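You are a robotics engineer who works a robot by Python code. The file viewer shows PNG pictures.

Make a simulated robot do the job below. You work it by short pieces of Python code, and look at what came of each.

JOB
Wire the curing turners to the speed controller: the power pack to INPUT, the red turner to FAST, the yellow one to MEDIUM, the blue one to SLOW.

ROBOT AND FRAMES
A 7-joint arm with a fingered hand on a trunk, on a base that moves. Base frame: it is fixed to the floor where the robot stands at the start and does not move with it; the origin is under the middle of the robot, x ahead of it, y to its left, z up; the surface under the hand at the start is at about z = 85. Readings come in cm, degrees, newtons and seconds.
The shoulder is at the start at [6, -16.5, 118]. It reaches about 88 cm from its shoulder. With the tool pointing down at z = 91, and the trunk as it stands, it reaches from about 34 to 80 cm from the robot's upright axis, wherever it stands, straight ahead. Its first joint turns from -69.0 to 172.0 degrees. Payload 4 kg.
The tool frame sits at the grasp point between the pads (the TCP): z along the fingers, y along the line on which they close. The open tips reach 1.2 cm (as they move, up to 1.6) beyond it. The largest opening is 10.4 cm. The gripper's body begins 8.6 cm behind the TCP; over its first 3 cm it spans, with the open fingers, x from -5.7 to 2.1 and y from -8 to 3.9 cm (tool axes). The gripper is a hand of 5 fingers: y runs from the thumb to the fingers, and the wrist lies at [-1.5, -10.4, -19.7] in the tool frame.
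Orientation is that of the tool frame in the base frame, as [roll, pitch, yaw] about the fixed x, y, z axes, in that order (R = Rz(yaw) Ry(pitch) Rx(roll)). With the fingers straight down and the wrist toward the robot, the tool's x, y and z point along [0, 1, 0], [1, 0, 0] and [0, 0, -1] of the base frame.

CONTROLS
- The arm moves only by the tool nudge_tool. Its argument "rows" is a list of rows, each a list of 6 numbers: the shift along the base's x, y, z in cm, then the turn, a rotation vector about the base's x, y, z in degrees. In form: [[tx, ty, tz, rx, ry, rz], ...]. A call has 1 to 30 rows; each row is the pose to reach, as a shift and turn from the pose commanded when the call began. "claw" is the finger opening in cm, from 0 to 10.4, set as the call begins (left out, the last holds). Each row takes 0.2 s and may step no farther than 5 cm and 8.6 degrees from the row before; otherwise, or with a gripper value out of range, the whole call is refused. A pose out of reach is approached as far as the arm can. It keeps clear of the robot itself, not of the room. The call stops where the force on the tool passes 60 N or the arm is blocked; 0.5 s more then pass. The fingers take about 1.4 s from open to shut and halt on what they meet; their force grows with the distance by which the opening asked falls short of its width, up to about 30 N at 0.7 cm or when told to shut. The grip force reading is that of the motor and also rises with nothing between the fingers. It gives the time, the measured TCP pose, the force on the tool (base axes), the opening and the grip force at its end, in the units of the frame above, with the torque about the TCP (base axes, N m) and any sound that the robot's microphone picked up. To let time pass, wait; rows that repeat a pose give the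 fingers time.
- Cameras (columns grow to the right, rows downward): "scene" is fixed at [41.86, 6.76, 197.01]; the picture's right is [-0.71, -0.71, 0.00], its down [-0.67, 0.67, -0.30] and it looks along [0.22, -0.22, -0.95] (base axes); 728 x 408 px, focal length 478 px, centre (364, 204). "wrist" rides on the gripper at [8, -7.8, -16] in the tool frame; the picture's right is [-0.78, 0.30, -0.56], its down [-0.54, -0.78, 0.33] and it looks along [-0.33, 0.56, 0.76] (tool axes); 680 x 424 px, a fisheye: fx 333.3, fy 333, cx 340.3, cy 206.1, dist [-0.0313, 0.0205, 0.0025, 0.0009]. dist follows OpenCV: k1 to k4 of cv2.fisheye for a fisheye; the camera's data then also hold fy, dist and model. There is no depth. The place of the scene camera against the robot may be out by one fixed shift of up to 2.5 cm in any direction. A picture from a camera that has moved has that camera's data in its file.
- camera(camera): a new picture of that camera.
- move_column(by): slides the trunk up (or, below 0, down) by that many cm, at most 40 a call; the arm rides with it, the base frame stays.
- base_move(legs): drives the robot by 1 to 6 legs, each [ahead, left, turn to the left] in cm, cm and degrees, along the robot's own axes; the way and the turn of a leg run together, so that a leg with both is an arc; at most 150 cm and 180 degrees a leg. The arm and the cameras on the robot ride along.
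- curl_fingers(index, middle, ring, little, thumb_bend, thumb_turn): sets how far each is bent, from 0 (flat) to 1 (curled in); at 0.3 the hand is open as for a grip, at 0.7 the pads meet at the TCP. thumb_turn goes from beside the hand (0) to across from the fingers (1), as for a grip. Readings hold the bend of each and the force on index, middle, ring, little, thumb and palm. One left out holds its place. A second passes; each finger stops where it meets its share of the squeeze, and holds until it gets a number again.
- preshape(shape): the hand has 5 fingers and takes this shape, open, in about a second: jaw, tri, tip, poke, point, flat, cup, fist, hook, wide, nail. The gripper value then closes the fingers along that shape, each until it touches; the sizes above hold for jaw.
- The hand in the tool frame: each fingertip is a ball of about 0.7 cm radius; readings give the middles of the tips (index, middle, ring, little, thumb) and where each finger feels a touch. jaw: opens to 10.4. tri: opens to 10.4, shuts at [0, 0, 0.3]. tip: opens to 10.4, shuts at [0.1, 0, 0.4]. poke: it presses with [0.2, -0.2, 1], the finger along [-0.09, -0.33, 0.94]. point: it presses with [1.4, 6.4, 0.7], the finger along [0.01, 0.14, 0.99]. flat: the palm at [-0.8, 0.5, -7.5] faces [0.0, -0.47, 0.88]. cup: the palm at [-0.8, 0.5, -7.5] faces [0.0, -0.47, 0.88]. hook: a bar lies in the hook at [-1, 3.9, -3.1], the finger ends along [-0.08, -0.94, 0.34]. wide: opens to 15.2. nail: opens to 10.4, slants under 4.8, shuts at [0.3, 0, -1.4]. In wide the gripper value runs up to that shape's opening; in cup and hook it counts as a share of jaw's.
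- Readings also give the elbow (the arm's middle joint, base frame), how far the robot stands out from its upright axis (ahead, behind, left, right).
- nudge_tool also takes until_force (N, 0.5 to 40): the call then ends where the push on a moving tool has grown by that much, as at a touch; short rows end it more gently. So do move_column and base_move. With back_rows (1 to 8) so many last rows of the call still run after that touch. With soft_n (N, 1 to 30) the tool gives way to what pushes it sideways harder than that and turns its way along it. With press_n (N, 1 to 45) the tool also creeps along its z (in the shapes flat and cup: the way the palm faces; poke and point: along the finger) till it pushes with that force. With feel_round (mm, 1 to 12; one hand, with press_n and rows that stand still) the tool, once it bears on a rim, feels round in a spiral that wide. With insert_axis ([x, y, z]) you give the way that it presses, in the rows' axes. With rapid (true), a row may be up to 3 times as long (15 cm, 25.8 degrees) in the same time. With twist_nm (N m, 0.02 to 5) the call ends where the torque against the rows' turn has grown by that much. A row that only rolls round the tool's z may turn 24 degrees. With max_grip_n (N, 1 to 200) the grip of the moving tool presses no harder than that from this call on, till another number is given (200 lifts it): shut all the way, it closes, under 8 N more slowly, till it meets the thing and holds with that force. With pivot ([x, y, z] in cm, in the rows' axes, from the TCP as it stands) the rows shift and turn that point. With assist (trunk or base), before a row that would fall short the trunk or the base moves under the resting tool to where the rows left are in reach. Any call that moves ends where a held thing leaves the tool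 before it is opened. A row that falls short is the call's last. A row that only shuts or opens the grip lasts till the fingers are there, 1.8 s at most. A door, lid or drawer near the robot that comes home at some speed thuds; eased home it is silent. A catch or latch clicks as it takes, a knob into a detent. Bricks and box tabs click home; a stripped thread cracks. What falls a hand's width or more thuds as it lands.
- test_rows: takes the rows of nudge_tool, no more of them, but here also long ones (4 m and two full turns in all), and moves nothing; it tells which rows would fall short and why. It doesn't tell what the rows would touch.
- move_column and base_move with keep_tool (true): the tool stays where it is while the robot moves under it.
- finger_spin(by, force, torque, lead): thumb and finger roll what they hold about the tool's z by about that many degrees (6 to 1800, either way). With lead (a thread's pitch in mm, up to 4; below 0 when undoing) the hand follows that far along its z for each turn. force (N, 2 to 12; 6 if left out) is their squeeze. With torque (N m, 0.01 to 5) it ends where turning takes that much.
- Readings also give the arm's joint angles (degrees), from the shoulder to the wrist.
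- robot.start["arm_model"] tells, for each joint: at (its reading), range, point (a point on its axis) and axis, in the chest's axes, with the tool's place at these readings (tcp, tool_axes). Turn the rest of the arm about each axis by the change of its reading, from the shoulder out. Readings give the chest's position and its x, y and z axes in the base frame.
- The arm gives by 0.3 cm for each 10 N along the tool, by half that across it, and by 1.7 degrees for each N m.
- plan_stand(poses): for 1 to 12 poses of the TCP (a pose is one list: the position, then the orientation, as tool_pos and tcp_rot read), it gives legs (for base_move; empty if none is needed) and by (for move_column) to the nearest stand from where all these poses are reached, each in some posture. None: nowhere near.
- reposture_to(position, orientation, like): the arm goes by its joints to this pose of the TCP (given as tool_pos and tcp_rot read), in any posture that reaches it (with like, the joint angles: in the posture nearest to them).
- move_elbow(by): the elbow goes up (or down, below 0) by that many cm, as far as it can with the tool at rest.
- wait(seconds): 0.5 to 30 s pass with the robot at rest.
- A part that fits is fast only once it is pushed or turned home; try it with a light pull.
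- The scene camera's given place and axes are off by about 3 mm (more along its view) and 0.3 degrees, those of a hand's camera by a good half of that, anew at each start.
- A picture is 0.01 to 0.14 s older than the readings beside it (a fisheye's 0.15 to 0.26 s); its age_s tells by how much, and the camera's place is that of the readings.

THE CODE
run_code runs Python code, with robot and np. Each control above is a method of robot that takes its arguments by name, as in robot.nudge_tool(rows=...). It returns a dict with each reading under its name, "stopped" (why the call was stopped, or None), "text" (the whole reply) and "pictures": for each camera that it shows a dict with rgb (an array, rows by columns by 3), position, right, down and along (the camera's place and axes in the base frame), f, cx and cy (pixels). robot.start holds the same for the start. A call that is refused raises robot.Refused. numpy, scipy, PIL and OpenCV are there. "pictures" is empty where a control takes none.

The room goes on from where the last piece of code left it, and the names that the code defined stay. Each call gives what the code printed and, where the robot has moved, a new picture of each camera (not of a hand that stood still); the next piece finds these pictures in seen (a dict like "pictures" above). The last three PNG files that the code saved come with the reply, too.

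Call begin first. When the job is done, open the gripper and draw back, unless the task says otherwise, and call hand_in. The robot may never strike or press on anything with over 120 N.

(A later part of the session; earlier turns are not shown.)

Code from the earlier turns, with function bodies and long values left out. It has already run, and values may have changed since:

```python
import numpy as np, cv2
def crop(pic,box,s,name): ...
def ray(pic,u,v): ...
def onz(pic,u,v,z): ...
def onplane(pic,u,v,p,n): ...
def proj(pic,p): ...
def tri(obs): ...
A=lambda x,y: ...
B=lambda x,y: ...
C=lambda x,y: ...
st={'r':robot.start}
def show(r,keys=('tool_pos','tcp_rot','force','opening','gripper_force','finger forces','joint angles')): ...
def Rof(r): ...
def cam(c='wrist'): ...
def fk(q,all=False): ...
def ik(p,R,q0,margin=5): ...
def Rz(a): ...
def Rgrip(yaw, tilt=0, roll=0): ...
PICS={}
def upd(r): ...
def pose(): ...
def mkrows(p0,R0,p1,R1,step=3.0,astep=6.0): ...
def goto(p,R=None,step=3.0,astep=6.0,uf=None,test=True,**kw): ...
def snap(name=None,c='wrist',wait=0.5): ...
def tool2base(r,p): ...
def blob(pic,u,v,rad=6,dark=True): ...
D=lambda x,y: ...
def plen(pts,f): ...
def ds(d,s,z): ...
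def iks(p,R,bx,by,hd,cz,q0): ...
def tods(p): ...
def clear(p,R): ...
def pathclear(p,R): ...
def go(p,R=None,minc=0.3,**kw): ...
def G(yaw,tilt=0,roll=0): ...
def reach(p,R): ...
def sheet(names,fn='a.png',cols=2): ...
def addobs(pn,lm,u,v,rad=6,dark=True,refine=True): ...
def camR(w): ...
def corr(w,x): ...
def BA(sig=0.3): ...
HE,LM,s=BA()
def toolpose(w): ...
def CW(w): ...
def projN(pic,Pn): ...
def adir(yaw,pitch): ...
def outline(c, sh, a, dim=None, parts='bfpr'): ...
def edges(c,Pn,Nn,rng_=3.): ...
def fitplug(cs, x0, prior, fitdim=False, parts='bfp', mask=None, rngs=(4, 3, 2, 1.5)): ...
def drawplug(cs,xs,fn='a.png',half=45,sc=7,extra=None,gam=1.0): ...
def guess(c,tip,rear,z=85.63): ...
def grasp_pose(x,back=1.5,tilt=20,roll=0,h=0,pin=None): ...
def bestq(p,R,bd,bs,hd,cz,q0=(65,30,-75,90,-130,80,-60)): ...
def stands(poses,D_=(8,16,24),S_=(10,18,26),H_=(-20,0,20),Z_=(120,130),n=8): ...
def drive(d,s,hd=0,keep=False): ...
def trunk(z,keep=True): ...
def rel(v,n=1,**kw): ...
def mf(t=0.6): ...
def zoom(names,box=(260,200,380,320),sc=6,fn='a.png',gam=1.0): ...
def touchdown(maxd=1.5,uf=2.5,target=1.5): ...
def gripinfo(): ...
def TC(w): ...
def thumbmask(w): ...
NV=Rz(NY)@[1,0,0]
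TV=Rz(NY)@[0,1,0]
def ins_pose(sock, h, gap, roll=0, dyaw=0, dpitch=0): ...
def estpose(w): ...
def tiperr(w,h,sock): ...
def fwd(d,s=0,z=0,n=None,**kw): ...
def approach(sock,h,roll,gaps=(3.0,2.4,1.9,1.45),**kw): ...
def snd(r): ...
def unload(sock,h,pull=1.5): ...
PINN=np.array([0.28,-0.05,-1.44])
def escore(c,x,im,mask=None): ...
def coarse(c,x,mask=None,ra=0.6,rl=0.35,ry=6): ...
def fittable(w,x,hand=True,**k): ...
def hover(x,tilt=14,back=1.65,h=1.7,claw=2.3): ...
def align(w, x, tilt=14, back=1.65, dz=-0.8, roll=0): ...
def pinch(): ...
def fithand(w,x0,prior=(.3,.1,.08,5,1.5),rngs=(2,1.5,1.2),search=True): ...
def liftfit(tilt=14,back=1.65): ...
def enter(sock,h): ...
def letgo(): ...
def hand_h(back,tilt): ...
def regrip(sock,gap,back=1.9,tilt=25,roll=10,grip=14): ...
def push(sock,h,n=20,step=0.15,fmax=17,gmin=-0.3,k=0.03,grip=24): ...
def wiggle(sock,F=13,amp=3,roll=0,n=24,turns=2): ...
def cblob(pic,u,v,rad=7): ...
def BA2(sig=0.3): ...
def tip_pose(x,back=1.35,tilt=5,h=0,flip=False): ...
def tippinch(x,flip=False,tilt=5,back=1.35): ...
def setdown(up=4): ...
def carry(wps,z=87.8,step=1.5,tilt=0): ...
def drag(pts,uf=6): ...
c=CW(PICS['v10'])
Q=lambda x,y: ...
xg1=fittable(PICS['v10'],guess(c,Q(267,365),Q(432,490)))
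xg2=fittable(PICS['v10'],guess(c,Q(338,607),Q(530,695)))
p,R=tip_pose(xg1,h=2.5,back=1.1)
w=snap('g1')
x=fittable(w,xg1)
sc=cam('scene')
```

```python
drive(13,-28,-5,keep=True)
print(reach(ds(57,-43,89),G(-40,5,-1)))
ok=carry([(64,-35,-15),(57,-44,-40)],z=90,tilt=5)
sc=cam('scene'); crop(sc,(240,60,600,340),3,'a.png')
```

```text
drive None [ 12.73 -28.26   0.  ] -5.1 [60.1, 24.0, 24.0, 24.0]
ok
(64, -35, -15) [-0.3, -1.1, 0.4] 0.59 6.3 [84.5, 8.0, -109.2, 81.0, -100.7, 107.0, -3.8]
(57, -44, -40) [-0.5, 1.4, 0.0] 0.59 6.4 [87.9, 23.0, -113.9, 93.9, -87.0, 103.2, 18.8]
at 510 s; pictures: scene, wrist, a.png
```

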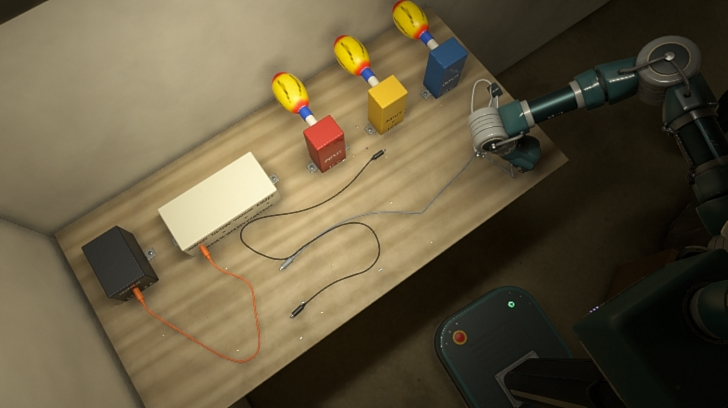

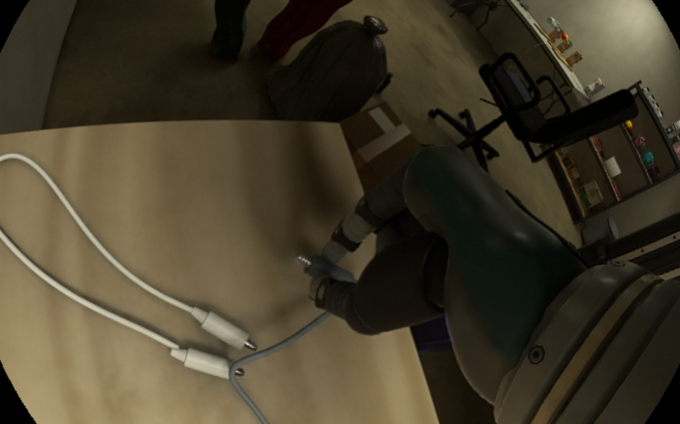

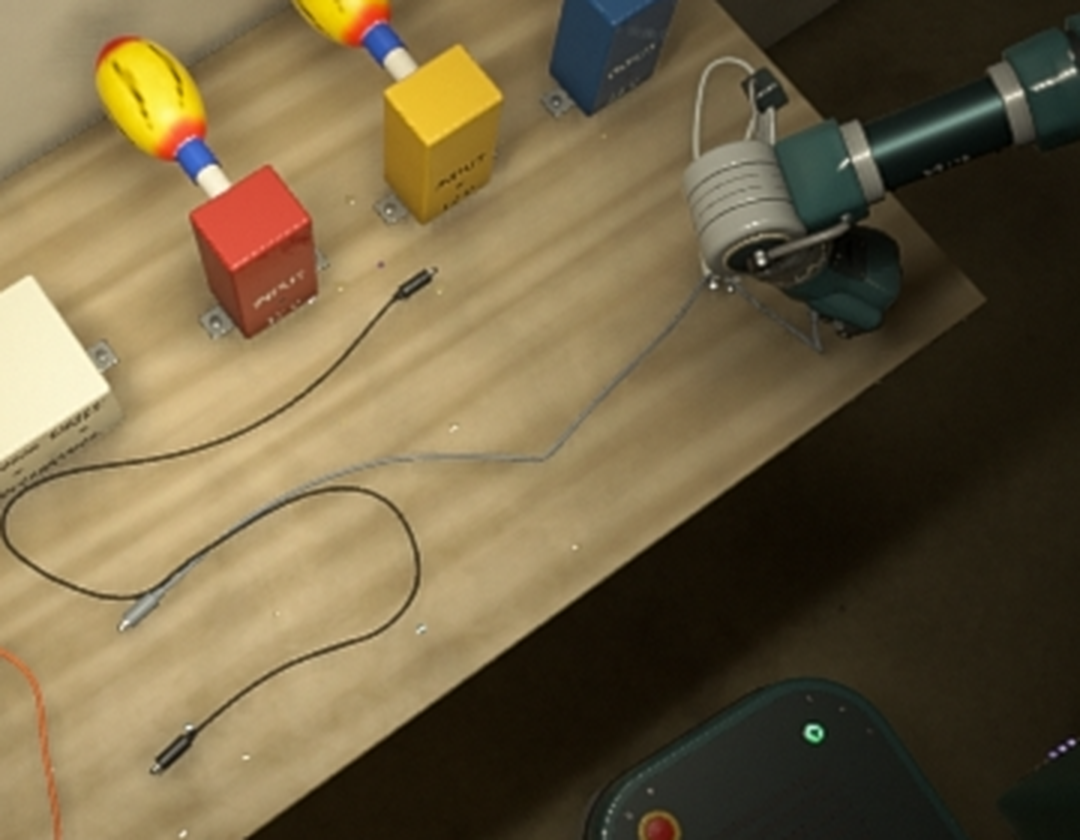

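```python
ok=carry([(53.5,-49,-40)],z=88.5,tilt=5)
ok=carry([(55.5,-48,-25)],z=87.8,tilt=5)
w=setdown(up=7)
go(ds(60,-44,96),G(30,5,0)); 
drive(12,-28,5,keep=True)
r=go(ds(67,-44,92),G(105,5,0)); show(r)
w=snap('v11'); crop(w,(100,150,440,420),3.5,'a.png')
```

```text
(53.5, -49, -40) [-0.7, 0.1, 0.4] 0.59 6.1 [87.8, 32.2, -117.0, 103.5, -91.4, 100.7, 19.6]
(55.5, -48, -25) [0.0, -0.2, -0.1] 0.58 5.7 [88.1, 28.5, -119.3, 102.9, -98.7, 99.9, 8.8]
open 0.72 gf 5.8 ff [5.9, 0.0, 0.0, 0.0, 5.4, 0.0] tips [0.19, 0.88, 0.43] [0.03, -1.31, 0.26] touch [[0.12, 0.48, 0.59], None, None, None, [0.13, -0.83, 0.47]] stopped stopped in row 13: the force on the tool changed by as much as was asked; the commanded pose now lies on the row's line, as far along as the tool got
drive None [ 12.96 -28.24   0.  ] 5.2 [48.5, 24.0, 24.0, 47.2]
stopped: None | tool_pos=[58.85, -54.33, 91.92] tcp_rot=[179.5, -5.2, 95.6] force=[-0.1, 0.6, 0.2] opening=2.39 gripper_force=0.1 finger forces=[0.0, 0.1, 0.1, 0.1, 0.0, 0.0] joint angles=[100.0, 63.6, -125.4, 113.8, -132.0, 36.6, -114.4]
at 527 s; pictures: scene, wrist, a.png
```

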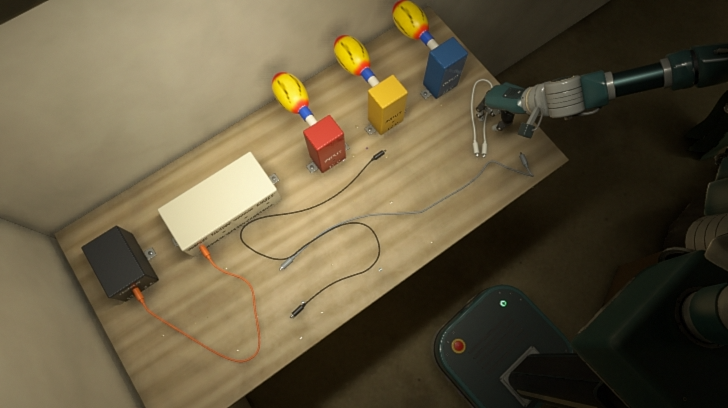

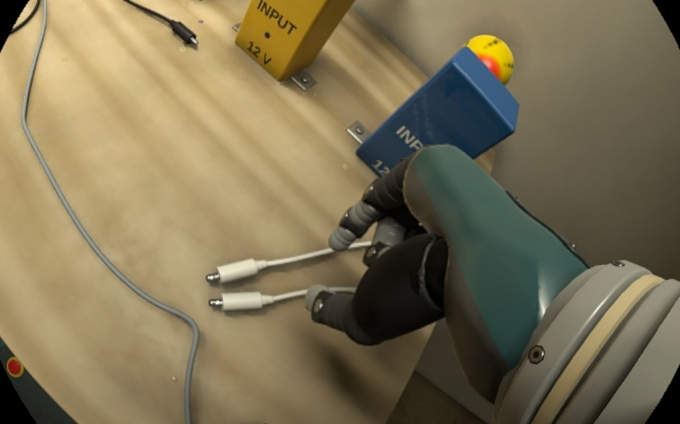

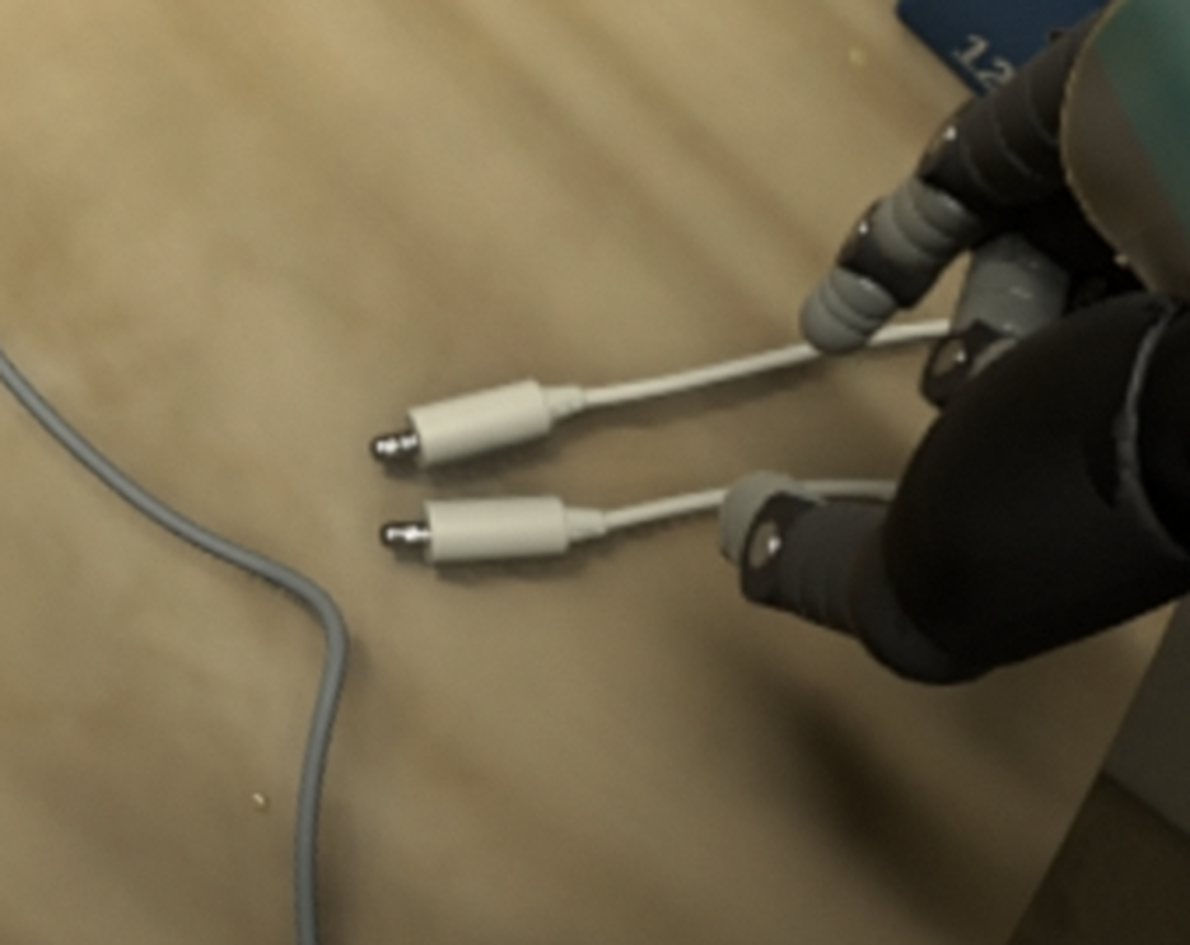

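```python
c=CW(PICS['v11']); Q=lambda x,y:(100+x/3.5-.5,150+y/3.5-.5)
xw1=guess(c,Q(370,450),Q(545,406)); xw2=guess(c,Q(380,535),Q(565,525)); print(xw1,xw2)
a1=onz(c,*Q(625,392),85.3); a2=onz(c,*Q(645,514),85.3); print(tods(a1),tods(a2),np.linalg.norm(a1-a2))
m=(a1+a2)/2; u=(a1-a2)/np.linalg.norm(a1-a2); yw=np.degrees(np.arctan2(u[1],u[0])); print(yw)
rel([0,0,0],2,claw=0.2)
R=Rgrip(yw,0,0); p=m.copy(); p[2]=89.5; go(p,R); p[2]=87.0; go(p,R,step=1,uf=3)
touchdown(target=0.8); rel([0,0,0.1])
r=rel(u*5.0,9,until_force=5); show(r)
rel(-u*0.6); rel([0,0,5],3,); rel([0,0,0],2,claw=2.4)
r=go(ds(68,-43,91.5),G(110,5,0)); show(r)
w=snap('v11'); crop(w,(100,150,440,420),3.5,'a.png')
```

```text
[ 56.74 -49.3   85.63 138.84   0.  ] [ 55.25 -50.48  85.63 126.55   0.  ]
[ 68.02 -41.95  85.3 ] [ 66.21 -43.93  85.3 ] 2.6835631877797965
38.05293152098862
touchdown [ 0.52 -0.54  1.51] [59.19, -53.52, 86.18] [0.0, 0.0, 0.0, 0.0, 0.0, 0.0] None
stopped: None | tool_pos=[63.15, -50.29, 86.25] tcp_rot=[-180.0, 0.2, 38.1] force=[0.5, -0.3, 0.3] opening=0.02 gripper_force=6.2 finger forces=[0.0, 0.0, 0.0, 0.0, 0.0, 0.0] joint angles=[84.5, 35.4, -114.2, 98.5, -133.1, 82.5, -55.8]
stopped: None | tool_pos=[60.16, -53.57, 91.62] tcp_rot=[179.8, -5.4, 100.6] force=[-0.1, -0.1, 0.2] opening=2.52 gripper_force=0.1 finger forces=[0.1, 0.0, 0.0, 0.0, 0.0, 0.1] joint angles=[97.3, 61.6, -122.4, 110.1, -126.1, 33.9, -123.4]
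at 546 s; pictures: scene, wrist, a.png
```

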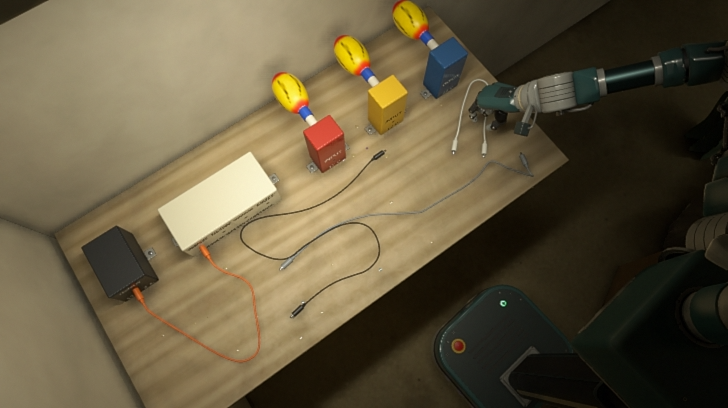

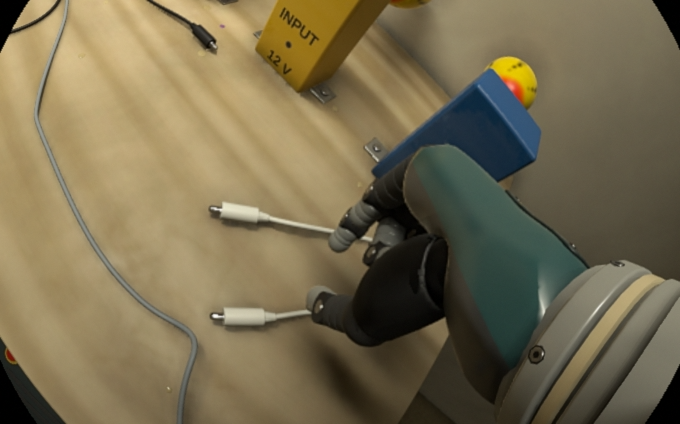

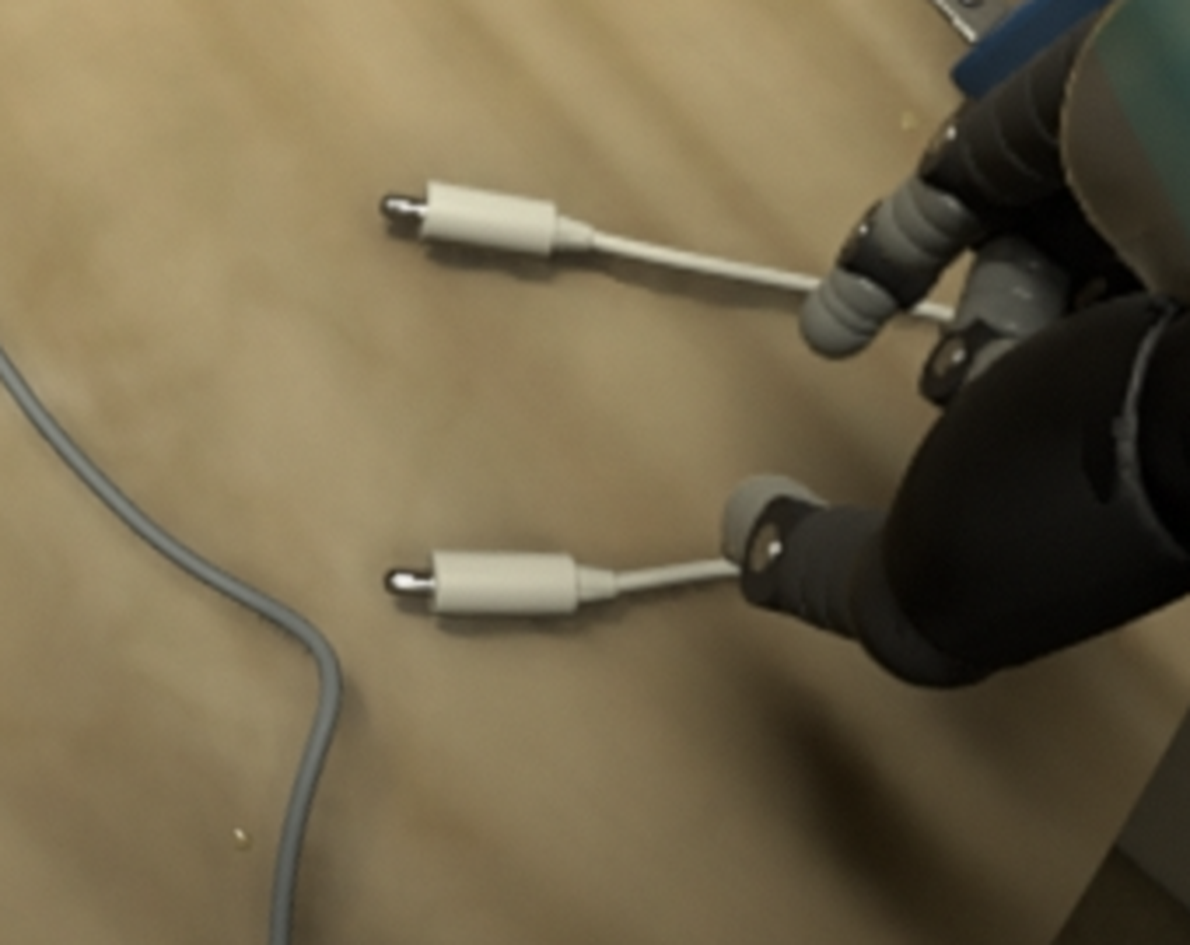

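```python
c=CW(PICS['v11'])
xw1=fittable(PICS['v11'],guess(c,Q(380,205),Q(555,229)),ra=0.3,rl=0.14); print(xw1,tods(xw1[:3]))
print(reach(*grasp_pose(xw1,h=0,tilt=14,pin=PINN)))
x=hover(xw1)
```

```text
[ 61.2  -45.7   85.64 122.36   0.06] [ 67.84 -35.09  85.64]
row 1 (row 1: joint 7 at its end (1 is at the shoulder); short by 1.3 cm and 3.0 degrees; an
TEST: would fall short: row 1 (row 1: joint 7 at its end (1 is at the shoulder); short by 0.7 cm and 2.0 degrees; another posture of the arm reaches the last pose; with assist the robot looks for a place from which the rows are in reach)
fingertips at the last pose, as now bent (base frame): [[63.6, -45.9, 89.8], [62.7, -48.8, 92.8], [63.4, -50.5, 93.2], [64.0, -51.6, 93.6], [60.4, -48.2, 89.9]]
Traceback (most recent call last):
  File "code71", line 5, in <module>
    x=hover(xw1)
  File "code43", line 24, in hover
    p,R=grasp_pose(x,h=h+2.5,tilt=tilt,pin=PINN,back=back); go(p,R,step=2,minc=-0.5)
                                                            ~~^^^^^^^^^^^^^^^^^^^^^^
  File "code12", line 24, in go
    return goto(p,R,**kw)
  File "code7", line 10, in goto
    print('TEST:',t['text']); raise RuntimeError('not in reach')
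                              ^^^^^^^^^^^^^^^^^^^^^^^^^^^^^^^^^^
RuntimeError: not in reach
at 550 s; pictures: scene, wrist
```

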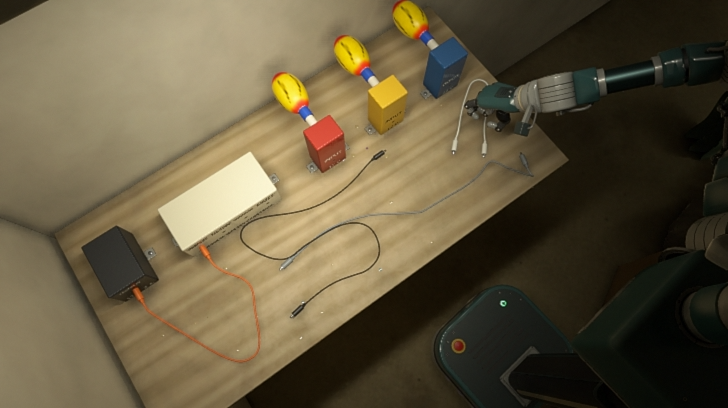

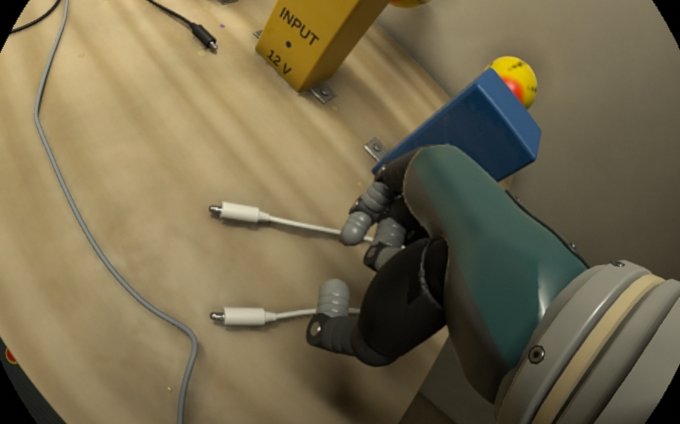

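```python
o=stands([grasp_pose(xw1,h=0,tilt=14,pin=PINN)],D_=(14,20,26),S_=(-30,-24,-18),H_=(-10,5,20),Z_=(112,122),n=10)
```

```text
26 (26, -30, -10, 122) [  85.   41. -119.  110. -115.   23. -146.]
26 (26, -30, 5, 122) [  77.   63. -112.  118. -124.   26. -141.]
22 (26, -24, 20, 122) [ -36.  100.  -11.  122. -126.    7. -140.]
22 (26, -30, -10, 112) [  98.   44. -116.  118. -100.   30. -150.]
21 (20, -30, 20, 122) [  83.   77. -118.  114. -112.   20. -151.]
20 (26, -30, 20, 122) [  58.   83.  -96.  124. -130.   24. -138.]
19 (20, -30, 5, 122) [  88.   54. -123.  107. -105.   18. -153.]
17 (26, -30, 5, 112) [  94.   67. -113.  127. -107.   35. -148.]
14 (26, -24, 20, 112) [ -15.  123.  -28.  130. -133.   -4. -117.]
13 (20, -24, 20, 122) [ -53.  114.    2.  111. -131.   -4. -124.]
at 550 s; pictures: none, as the robot has not moved
```

```python
go(ds(68,-40,92),G(105,8,0))
drive(25,-29,3,keep=True); show(st['r'])
print(reach(*grasp_pose(xw1,h=0,tilt=14,pin=PINN)))
x=hover(xw1)
```

```text
drive None [ 25.   -28.88   0.  ] 2.9000000000000004 [48.3, 24.0, 24.0, 54.4]
stopped: None | tool_pos=[60.49, -50.52, 92.0] tcp_rot=[179.9, -7.9, 95.7] force=[-0.4, 0.5, 0.1] opening=2.27 gripper_force=0.1 finger forces=[0.0, 0.0, 0.0, 0.0, 0.0, 0.0] joint angles=[87.7, 66.5, -116.0, 133.7, -147.7, 50.2, -99.5]
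ok
stopped: None | tool_pos=[62.19, -47.16, 85.87] tcp_rot=[-179.8, -14.2, 122.4] force=[-0.2, -0.7, -0.5] opening=2.27 gripper_force=0.0 finger forces=[0.0, 0.0, 0.0, 0.0, 0.0, 0.0] joint angles=[90.3, 57.4, -126.0, 116.8, -122.2, 20.3, -137.9]
[ 60.98 -45.74  85.64 122.98  -0.15]
crop origin 262 209 scale 7
at 558 s; pictures: scene, wrist, a.png
```

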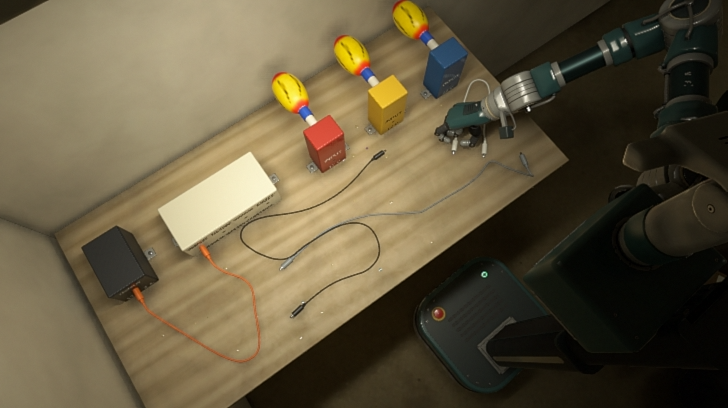

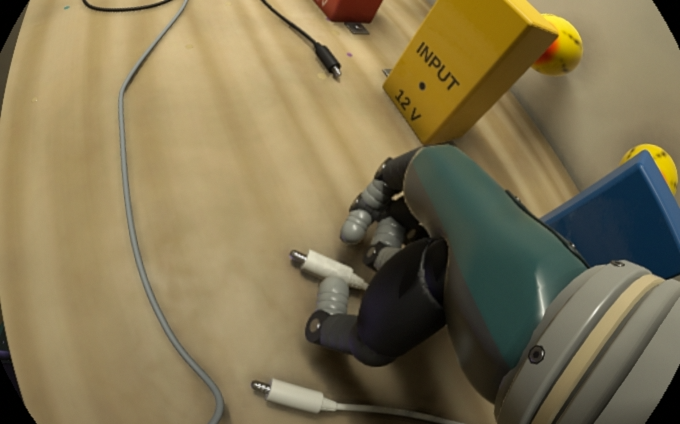

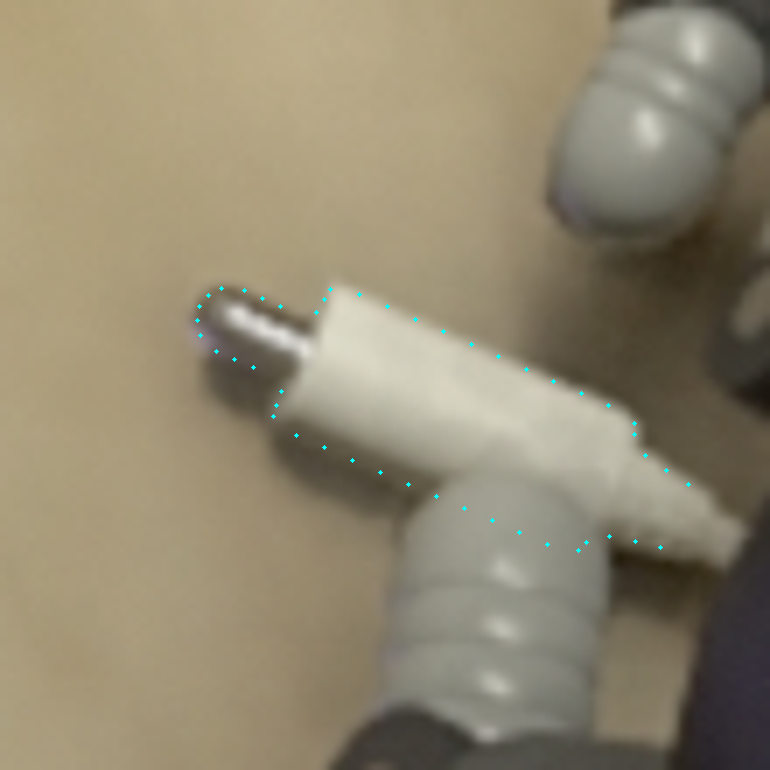

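```python
align(PICS['g1'],x,back=1.7); pinch()
h=liftfit(back=1.7)
zoom(['g2','g4'],box=(270,190,390,310),sc=5,gam=0.8)
```

```text
align [-0.11 -0.04 -0.8 ] [-0.01 -0.13  0.76]
touchdown [0.28 0.64 3.63] [61.97, -46.97, 84.2] [0.2, 0.0, 0.0, 0.0, 3.4, 0.0] [None, None, None, None, [-0.25, -2.26, -0.81]]
open 0.94 gf 5.1 ff [5.6, 0.0, 0.1, 0.0, 4.7, 0.0] tips [0.38, 1.06, -1.43] [0.3, -1.32, -1.59] touch [[0.12, 0.7, -1.33], None, None, None, [0.26, -0.85, -1.38]] stopped None
open 0.81 gf 5.9 ff [7.7, 0.0, 0.0, 0.0, 7.7, 0.0] tips [0.38, 1.06, -1.43] [0.3, -1.32, -1.59] touch [[0.3, 0.52, -1.36], None, None, None, [0.32, -0.87, -1.43]] stopped None
on table [ 1.95 -0.25 -1.02 -1.84 13.52] 85.77162680690843
open 0.81 gf 6.5 ff [5.8, 0.0, 0.0, 0.0, 5.6, 0.0] tips [0.38, 1.06, -1.43] [0.3, -1.32, -1.59] touch [[0.37, 0.56, -1.34], None, None, None, [0.22, -0.73, -1.39]] stopped None
lifted [ 1.91 -0.2  -0.97 -1.51 13.76]
crop origin 282 210 scale 8
at 568 s; pictures: scene, wrist, b.png, a.png
```

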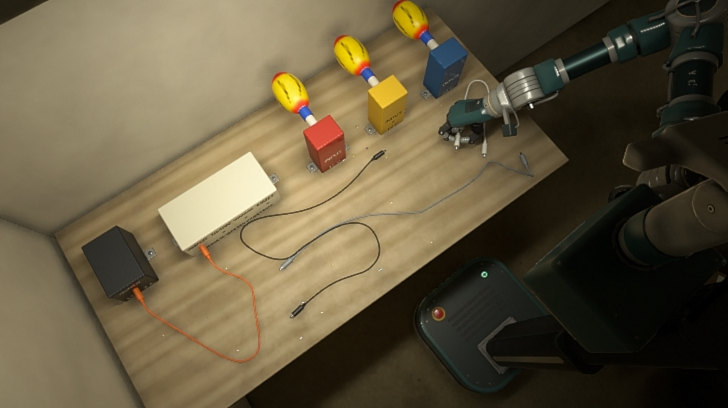

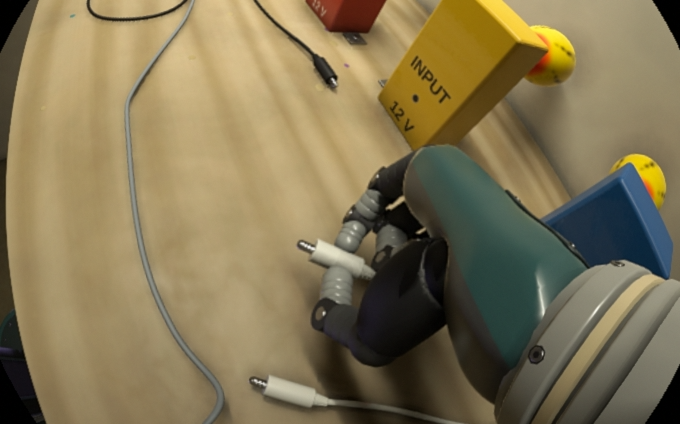

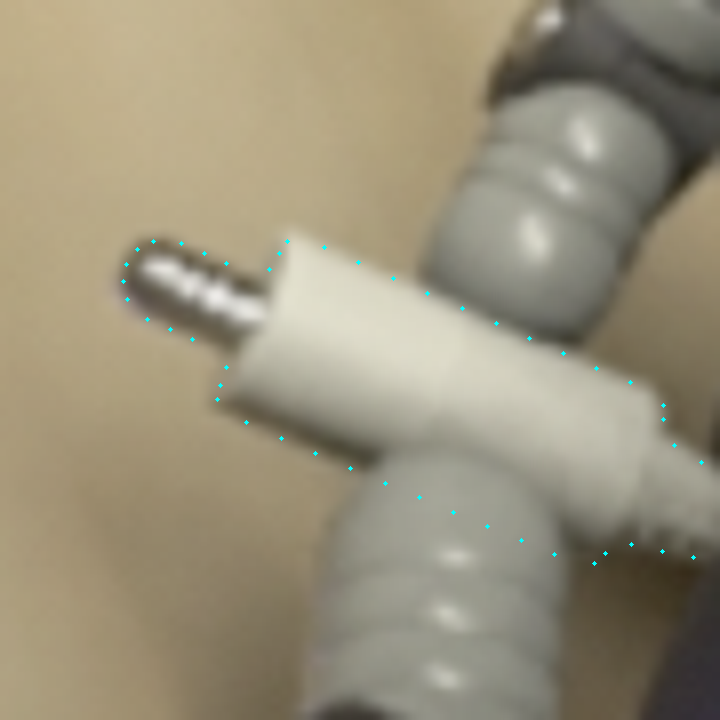

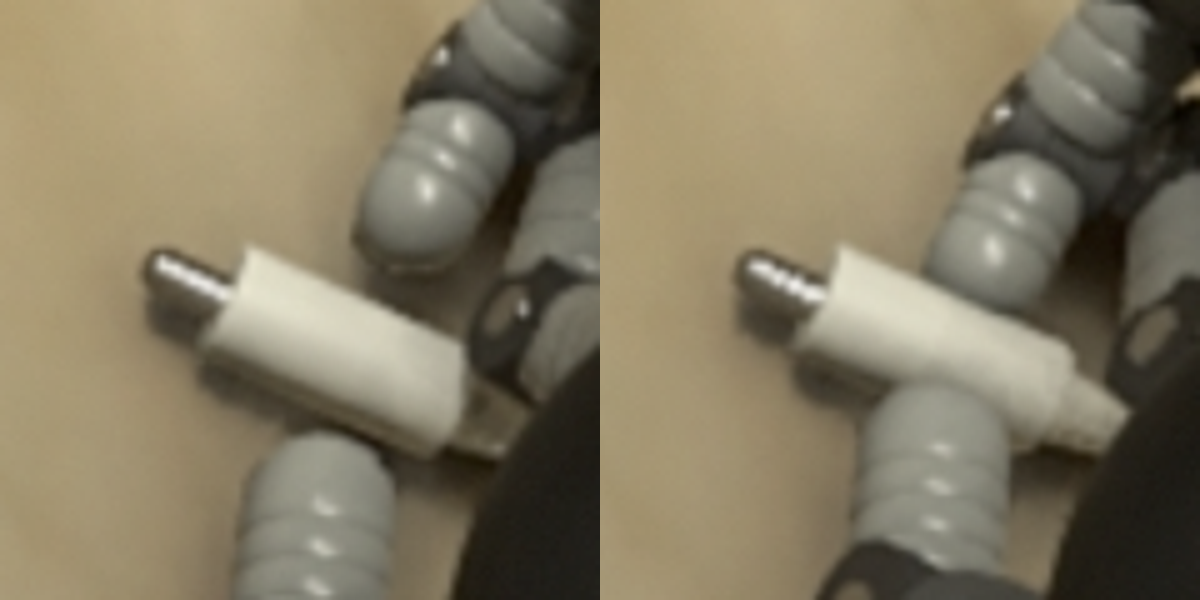

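```python
r=go(ds(69,-26,89),G(95,14,0),step=2,astep=4); gripinfo()
drive(22,-10,0,keep=True); trunk(126)
r=go(ds(70,-17,89),G(55,14,5),step=2,astep=4); gripinfo()
drive(24,-5,0,keep=True)
r=go(ds(72,-11,89),G(20,14,12),step=2,astep=4)
p,R=ins_pose(LM['RE'],h,5.5,15); print(clear(*ins_pose(LM['RE'],h,0,15))); r=go(p,R,step=2,astep=4); show(r); gripinfo()
w=snap('i1'); h2=fithand(w,h,search=False); print(h,h2)
drawplug([TC(w)],h,half=70,sc=6,gam=0.8)
```

```text
open 0.81 gf 6.4 ff [5.7, 0.0, 0.0, 0.0, 5.5, 0.0] tips [0.38, 1.06, -1.43] [0.3, -1.32, -1.59] touch [[0.43, 0.48, -1.46], None, None, None, [0.34, -0.72, -1.45]] stopped None
drive None [ 22.06 -10.1    0.  ] 0.20000000000000107 [52.5, 24.0, 24.0, 54.8]
trunk None [20.31, -13.86, 125.91]
open 0.8 gf 6.1 ff [4.8, 0.1, 0.0, 0.0, 4.8, 0.0] tips [0.38, 1.06, -1.43] [0.31, -1.29, -1.5] touch [[0.45, 0.49, -1.3], None, None, None, [0.27, -0.85, -1.4]] stopped None
drive None [23.84 -5.14  0.  ] 0.20000000000000107 [50.7, 24.0, 24.0, 48.9]
(np.float64(0.4799224207297952), 'th', 'red')
stopped: None | tool_pos=[72.78, -20.34, 87.55] tcp_rot=[-164.6, -12.7, -15.1] force=[1.1, -0.5, 0.8] opening=0.8 gripper_force=6.5 finger forces=[4.8, 0.1, 0.0, 0.0, 4.6, 0.1] joint angles=[66.2, 22.9, -90.3, 97.1, -128.6, 103.2, -7.1]
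open 0.8 gf 6.5 ff [4.8, 0.1, 0.0, 0.0, 4.6, 0.1] tips [0.38, 1.06, -1.43] [0.31, -1.29, -1.5] touch [[0.42, 0.51, -1.33], None, None, None, [0.31, -0.81, -1.45]] stopped None
[ 1.91 -0.2  -0.97 -1.51 13.76] [ 1.95 -0.22 -0.94  0.7  15.13]
crop origin 257 185 scale 6
at 586 s; pictures: scene, wrist, a.png
```

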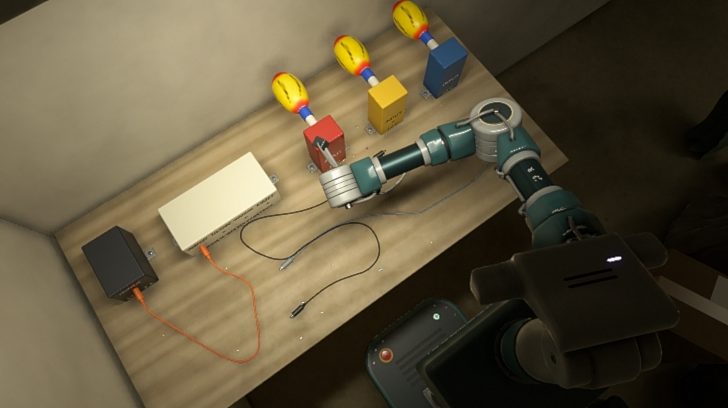

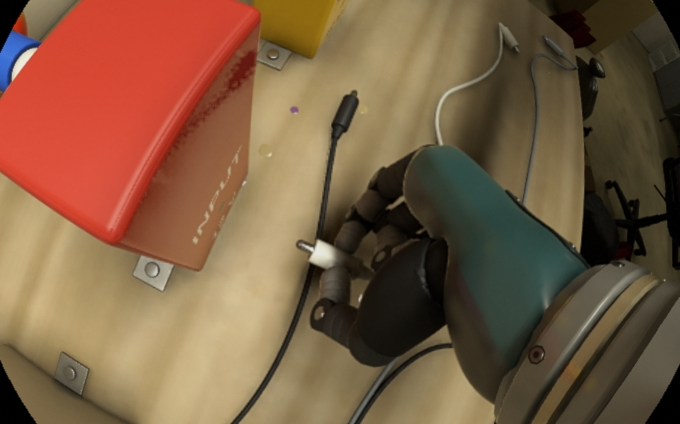

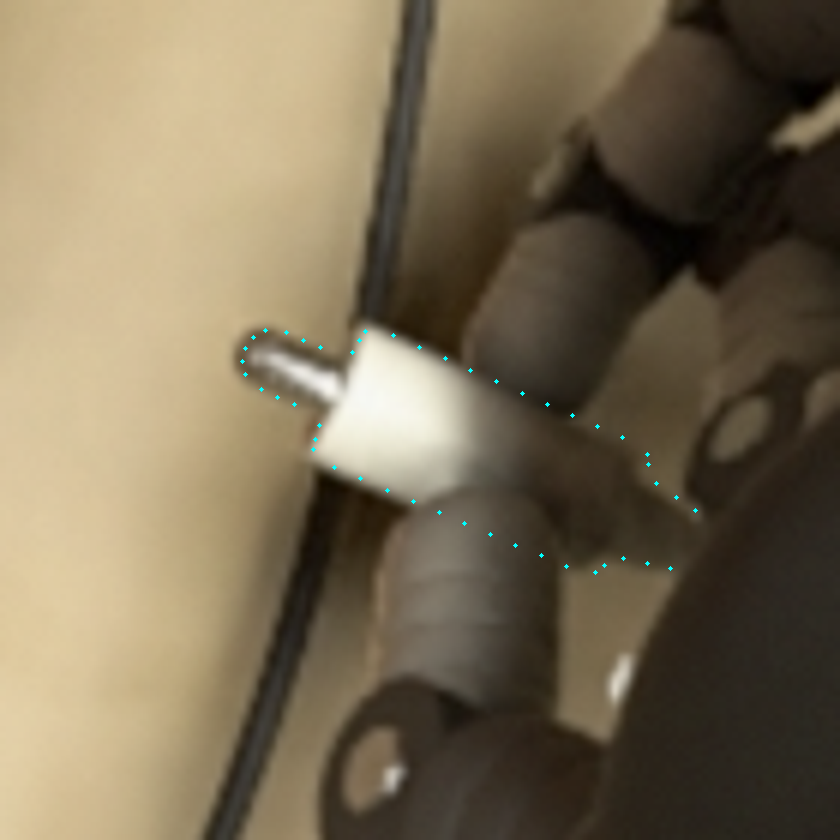

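```python
h=(h+h2)/2
w=approach(LM['RE'],h,15)
e=enter(LM['RE'],h)
```

```text
err [-0.06  0.02 -0.   -0.19  0.06]
  err [ 0.12  0.04 -0.04 -0.2   0.09]
  err [ 0.04  0.02 -0.02 -0.23  0.08]
  err [-0.01 -0.06 -0.05 -0.22  0.1 ]
mean [ 0.02  0.   -0.03 -0.21  0.08]
contact F [-0.87 -1.04 -0.03] [ 0.75  0.01  0.04 -0.19  0.14] True
open 0.6 gf 6.6 ff [6.3, 0.0, 0.0, 0.1, 5.6, 0.0] tips [0.37, 0.93, -1.26] [0.26, -1.36, -1.51] touch [[0.4, 0.46, -1.34], None, None, None, [0.28, -0.77, -1.33]] stopped None
at 594 s; pictures: scene, wrist, a.png
```

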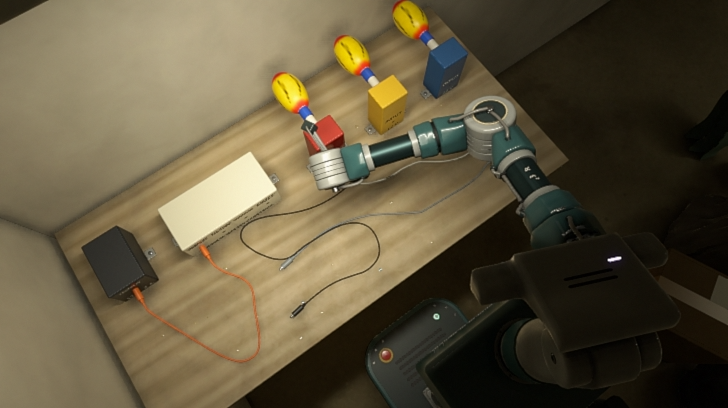

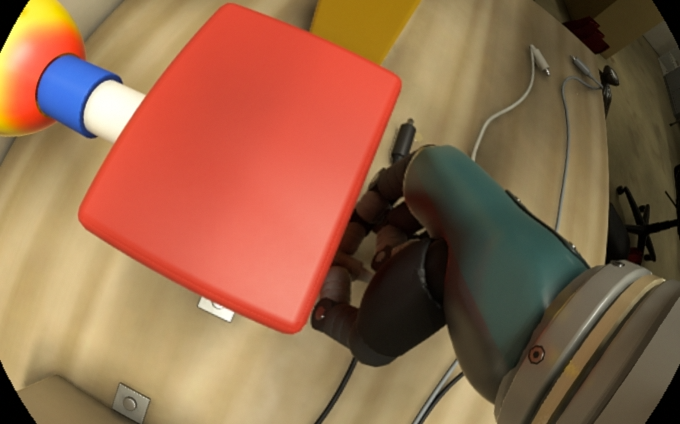

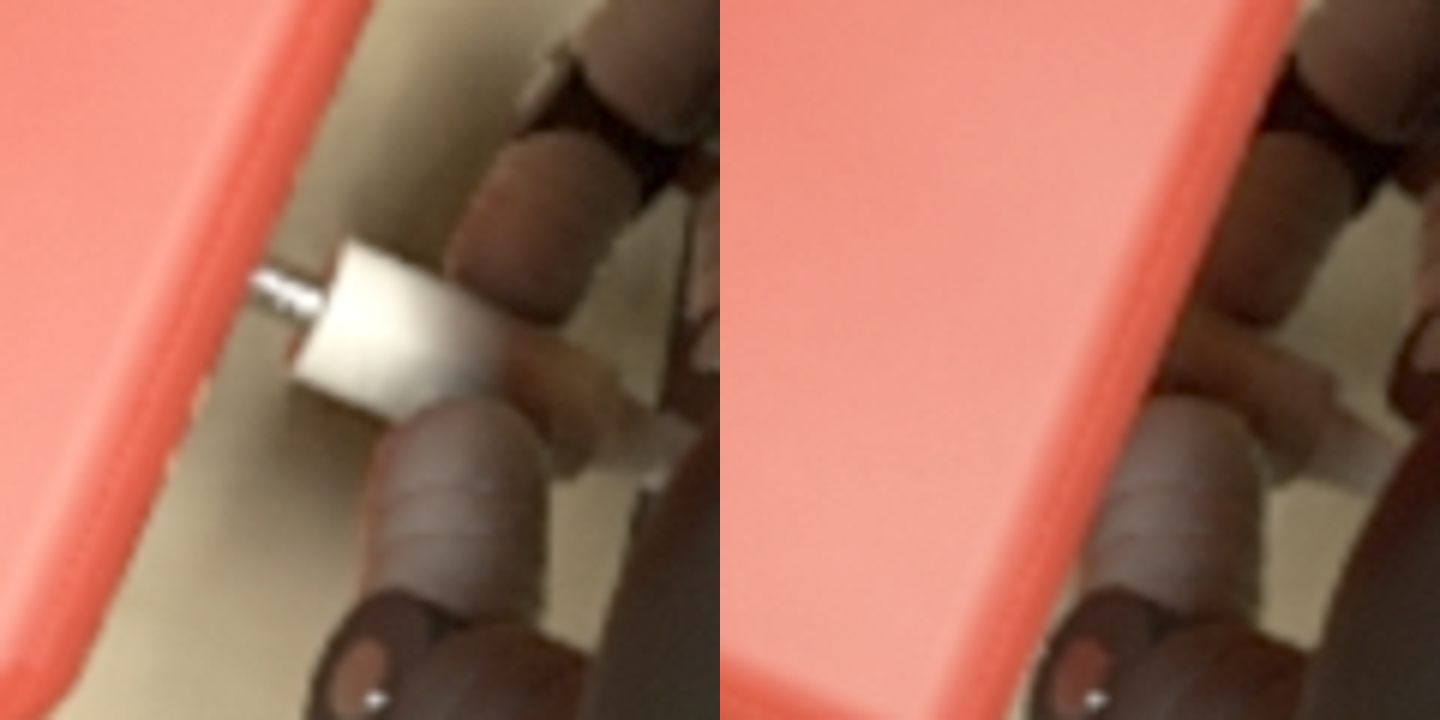

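```python
def seat(sock,h,F=12,amp=2.5,tries=2):
    f=mf()
    for i in range(3):
        if -f@NV>3.5: break
        fwd(0.12,np.clip(0.03*(f@TV),-.04,.04) if i==0 else 0); f=mf()
    w=snap('pu',wait=0); print('pre',tods(f),tiperr(w,h,sock)[:3])
    r=rel([0,0,0],2,claw=0,max_grip_n=24); gripinfo(); snapped=False
    for k in range(tries):
        r=wiggle(sock,F=F+2*k,amp=amp+0.5*k); s_=snd(r)
        f=mf(); s_+=snd(st['r']); w=snap('pu',wait=0); print(tods(f),tiperr(w,h,sock),s_); gripinfo()
        if s_: snapped=True
        if snapped or r['stopped']: break
    zoom(['i2','pu'],box=(260,200,380,320),gam=0.7)
    return snapped
ok=seat(LM['RE'],h,tries=1)
```

```text
pre [-3.56 -1.43 -0.84] [ 0.76 -0.33 -0.2 ]
open 0.55 gf 11.0 ff [10.2, 0.0, 0.0, 0.1, 10.3, 0.0] tips [0.5, 0.88, -1.33] [0.36, -1.35, -1.49] touch [[0.44, 0.47, -1.35], None, None, None, [0.24, -0.81, -1.49]] stopped None
None [] [-9.95  0.68  2.2 ]
[-9.99 -0.48  2.17] [-0.09  0.02 -0.01  0.01 -0.01] []
open 0.56 gf 24.1 ff [24.1, 0.0, 0.0, 0.0, 23.4, 0.0] tips [0.39, 0.9, -1.4] [0.14, -1.24, -1.56] touch [[0.3, 0.46, -1.4], None, None, None, [0.22, -0.78, -1.42]] stopped None
at 603 s; pictures: scene, wrist, a.png
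```

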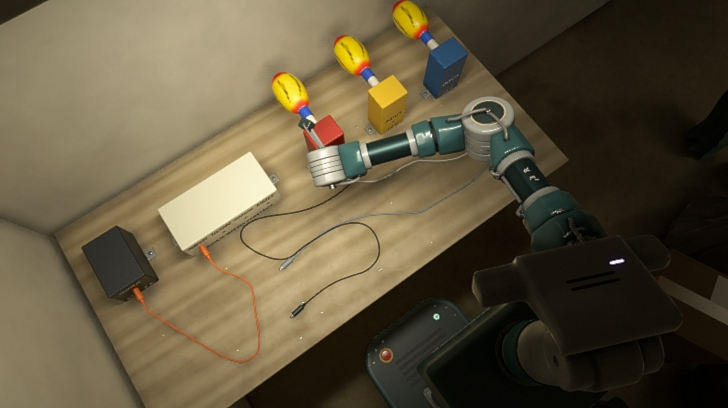

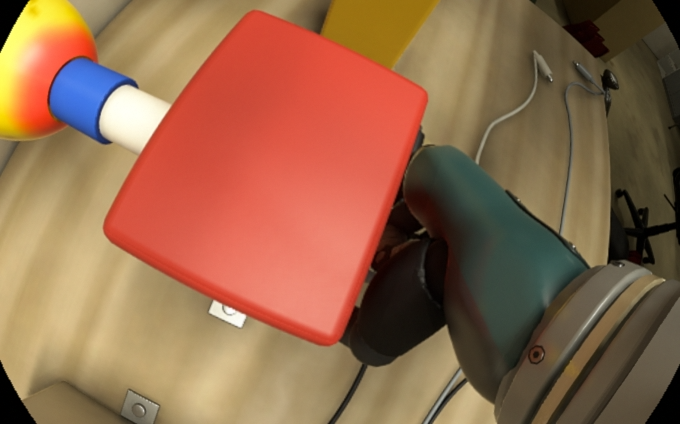

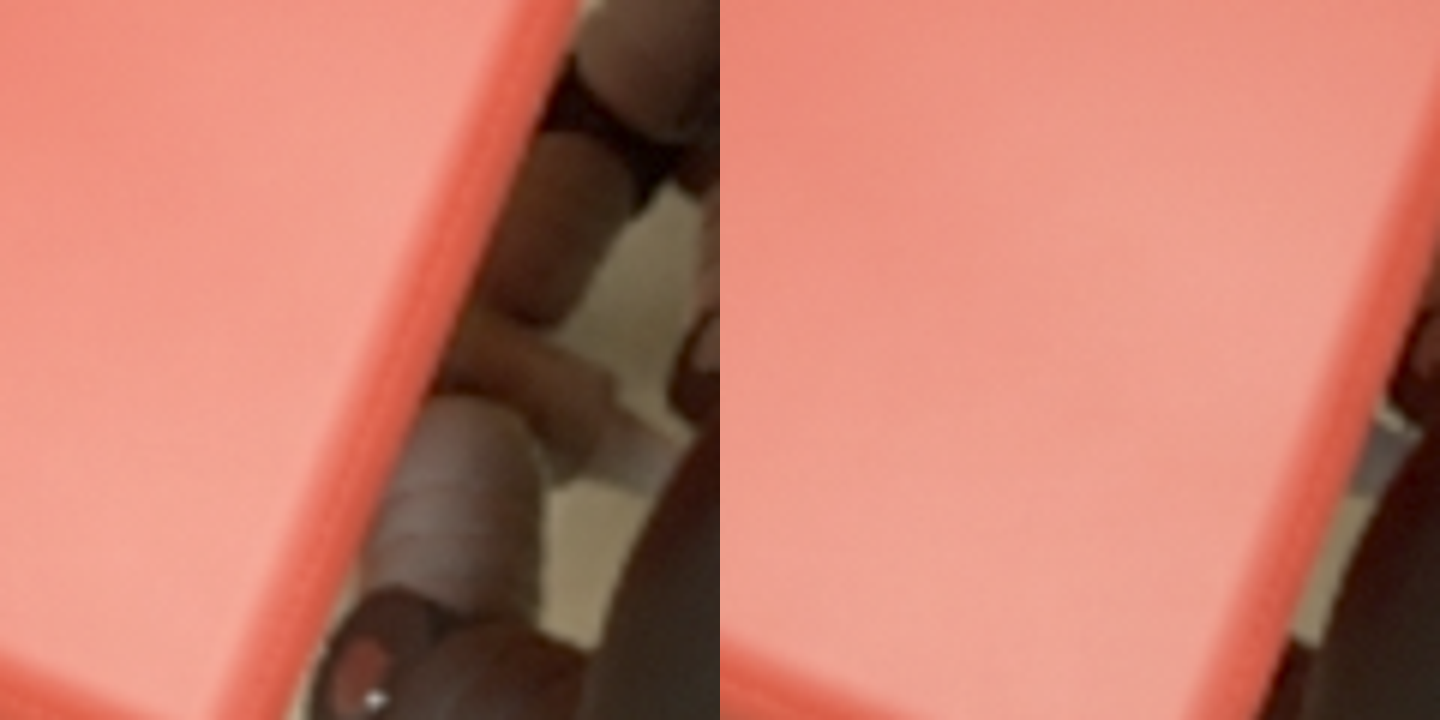

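```python
r=wiggle(LM['RE'],F=14,amp=2,n=16); f=mf(); w=snap('pu',wait=0); print(tods(f),tiperr(w,h,LM['RE']),snd(st['r']),st['r']['ft_torque']); gripinfo()
```

```text
None ['heard: snap'] [-14.34  -0.95   2.7 ]
[-13.76  -0.19   2.63] [-0.28 -0.03  0.1   0.    0.15] [] [-0.07, -0.18, -0.04]
open 0.56 gf 24.4 ff [23.3, 0.1, 0.0, 0.0, 23.0, 0.0] tips [0.41, 0.82, -1.38] [0.28, -1.23, -1.51] touch [[0.3, 0.5, -1.3], None, None, None, [0.31, -0.77, -1.45]] stopped None
at 607 s; pictures: scene, wrist
```

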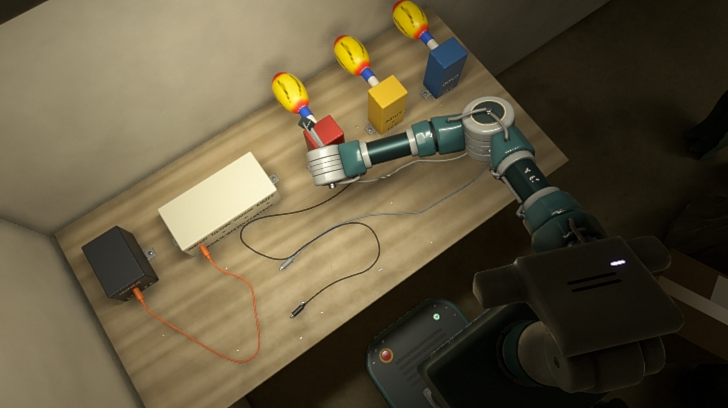

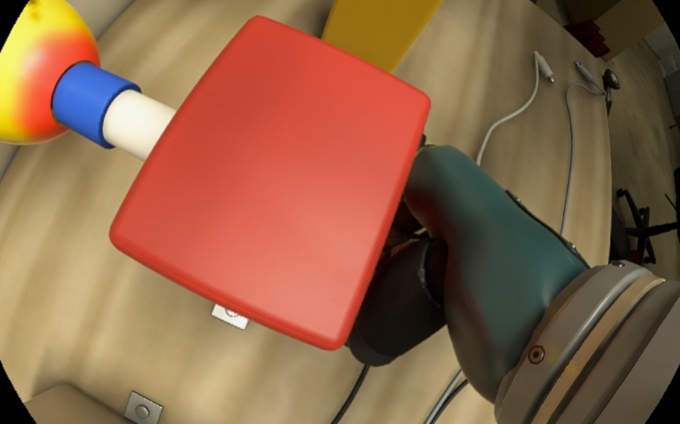

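```python
def finish(sock,h):
    unload(sock,h,pull=1.2)
    f=mf(); fwd(np.clip(0.03*(f@NV),0,.12),np.clip(0.03*(f@TV),-.1,.1),np.clip(0.03*f[2],-.1,.1)); letgo()
finish(LM['RE'],h)
r=go(ds(72,-14,94),G(45,20,0)); w=snap('v12'); crop(w,(60,60,400,330),3,'b.png')
r=go(ds(68,-20,95),G(70,10,0))
drive(24,-27,3); trunk(122)
r=go(ds(67,-44,92),G(105,5,0)); show(r)
w=snap('v13'); crop(w,(100,150,440,420),3.5,'a.png')
```

```text
unloaded F [ 1.73 -0.58  1.73] [-0.08  0.01  0.1 ]
[] [0.5, 0.2, -0.6]
drive None [ 24.08 -26.85   0.  ] 2.7 [49.9, 24.0, 24.0, 52.6]
trunk None [19.58, -30.94, 121.91]
stopped: None | tool_pos=[59.0, -54.14, 92.0] tcp_rot=[-180.0, -5.0, 95.7] force=[0.2, 0.4, -0.3] opening=2.46 gripper_force=0.1 finger forces=[0.0, 0.0, 0.0, 0.1, 0.0, 0.0] joint angles=[96.6, 77.0, -120.5, 134.6, -139.3, 47.3, -113.4]
at 627 s; pictures: scene, wrist, b.png, a.png
```

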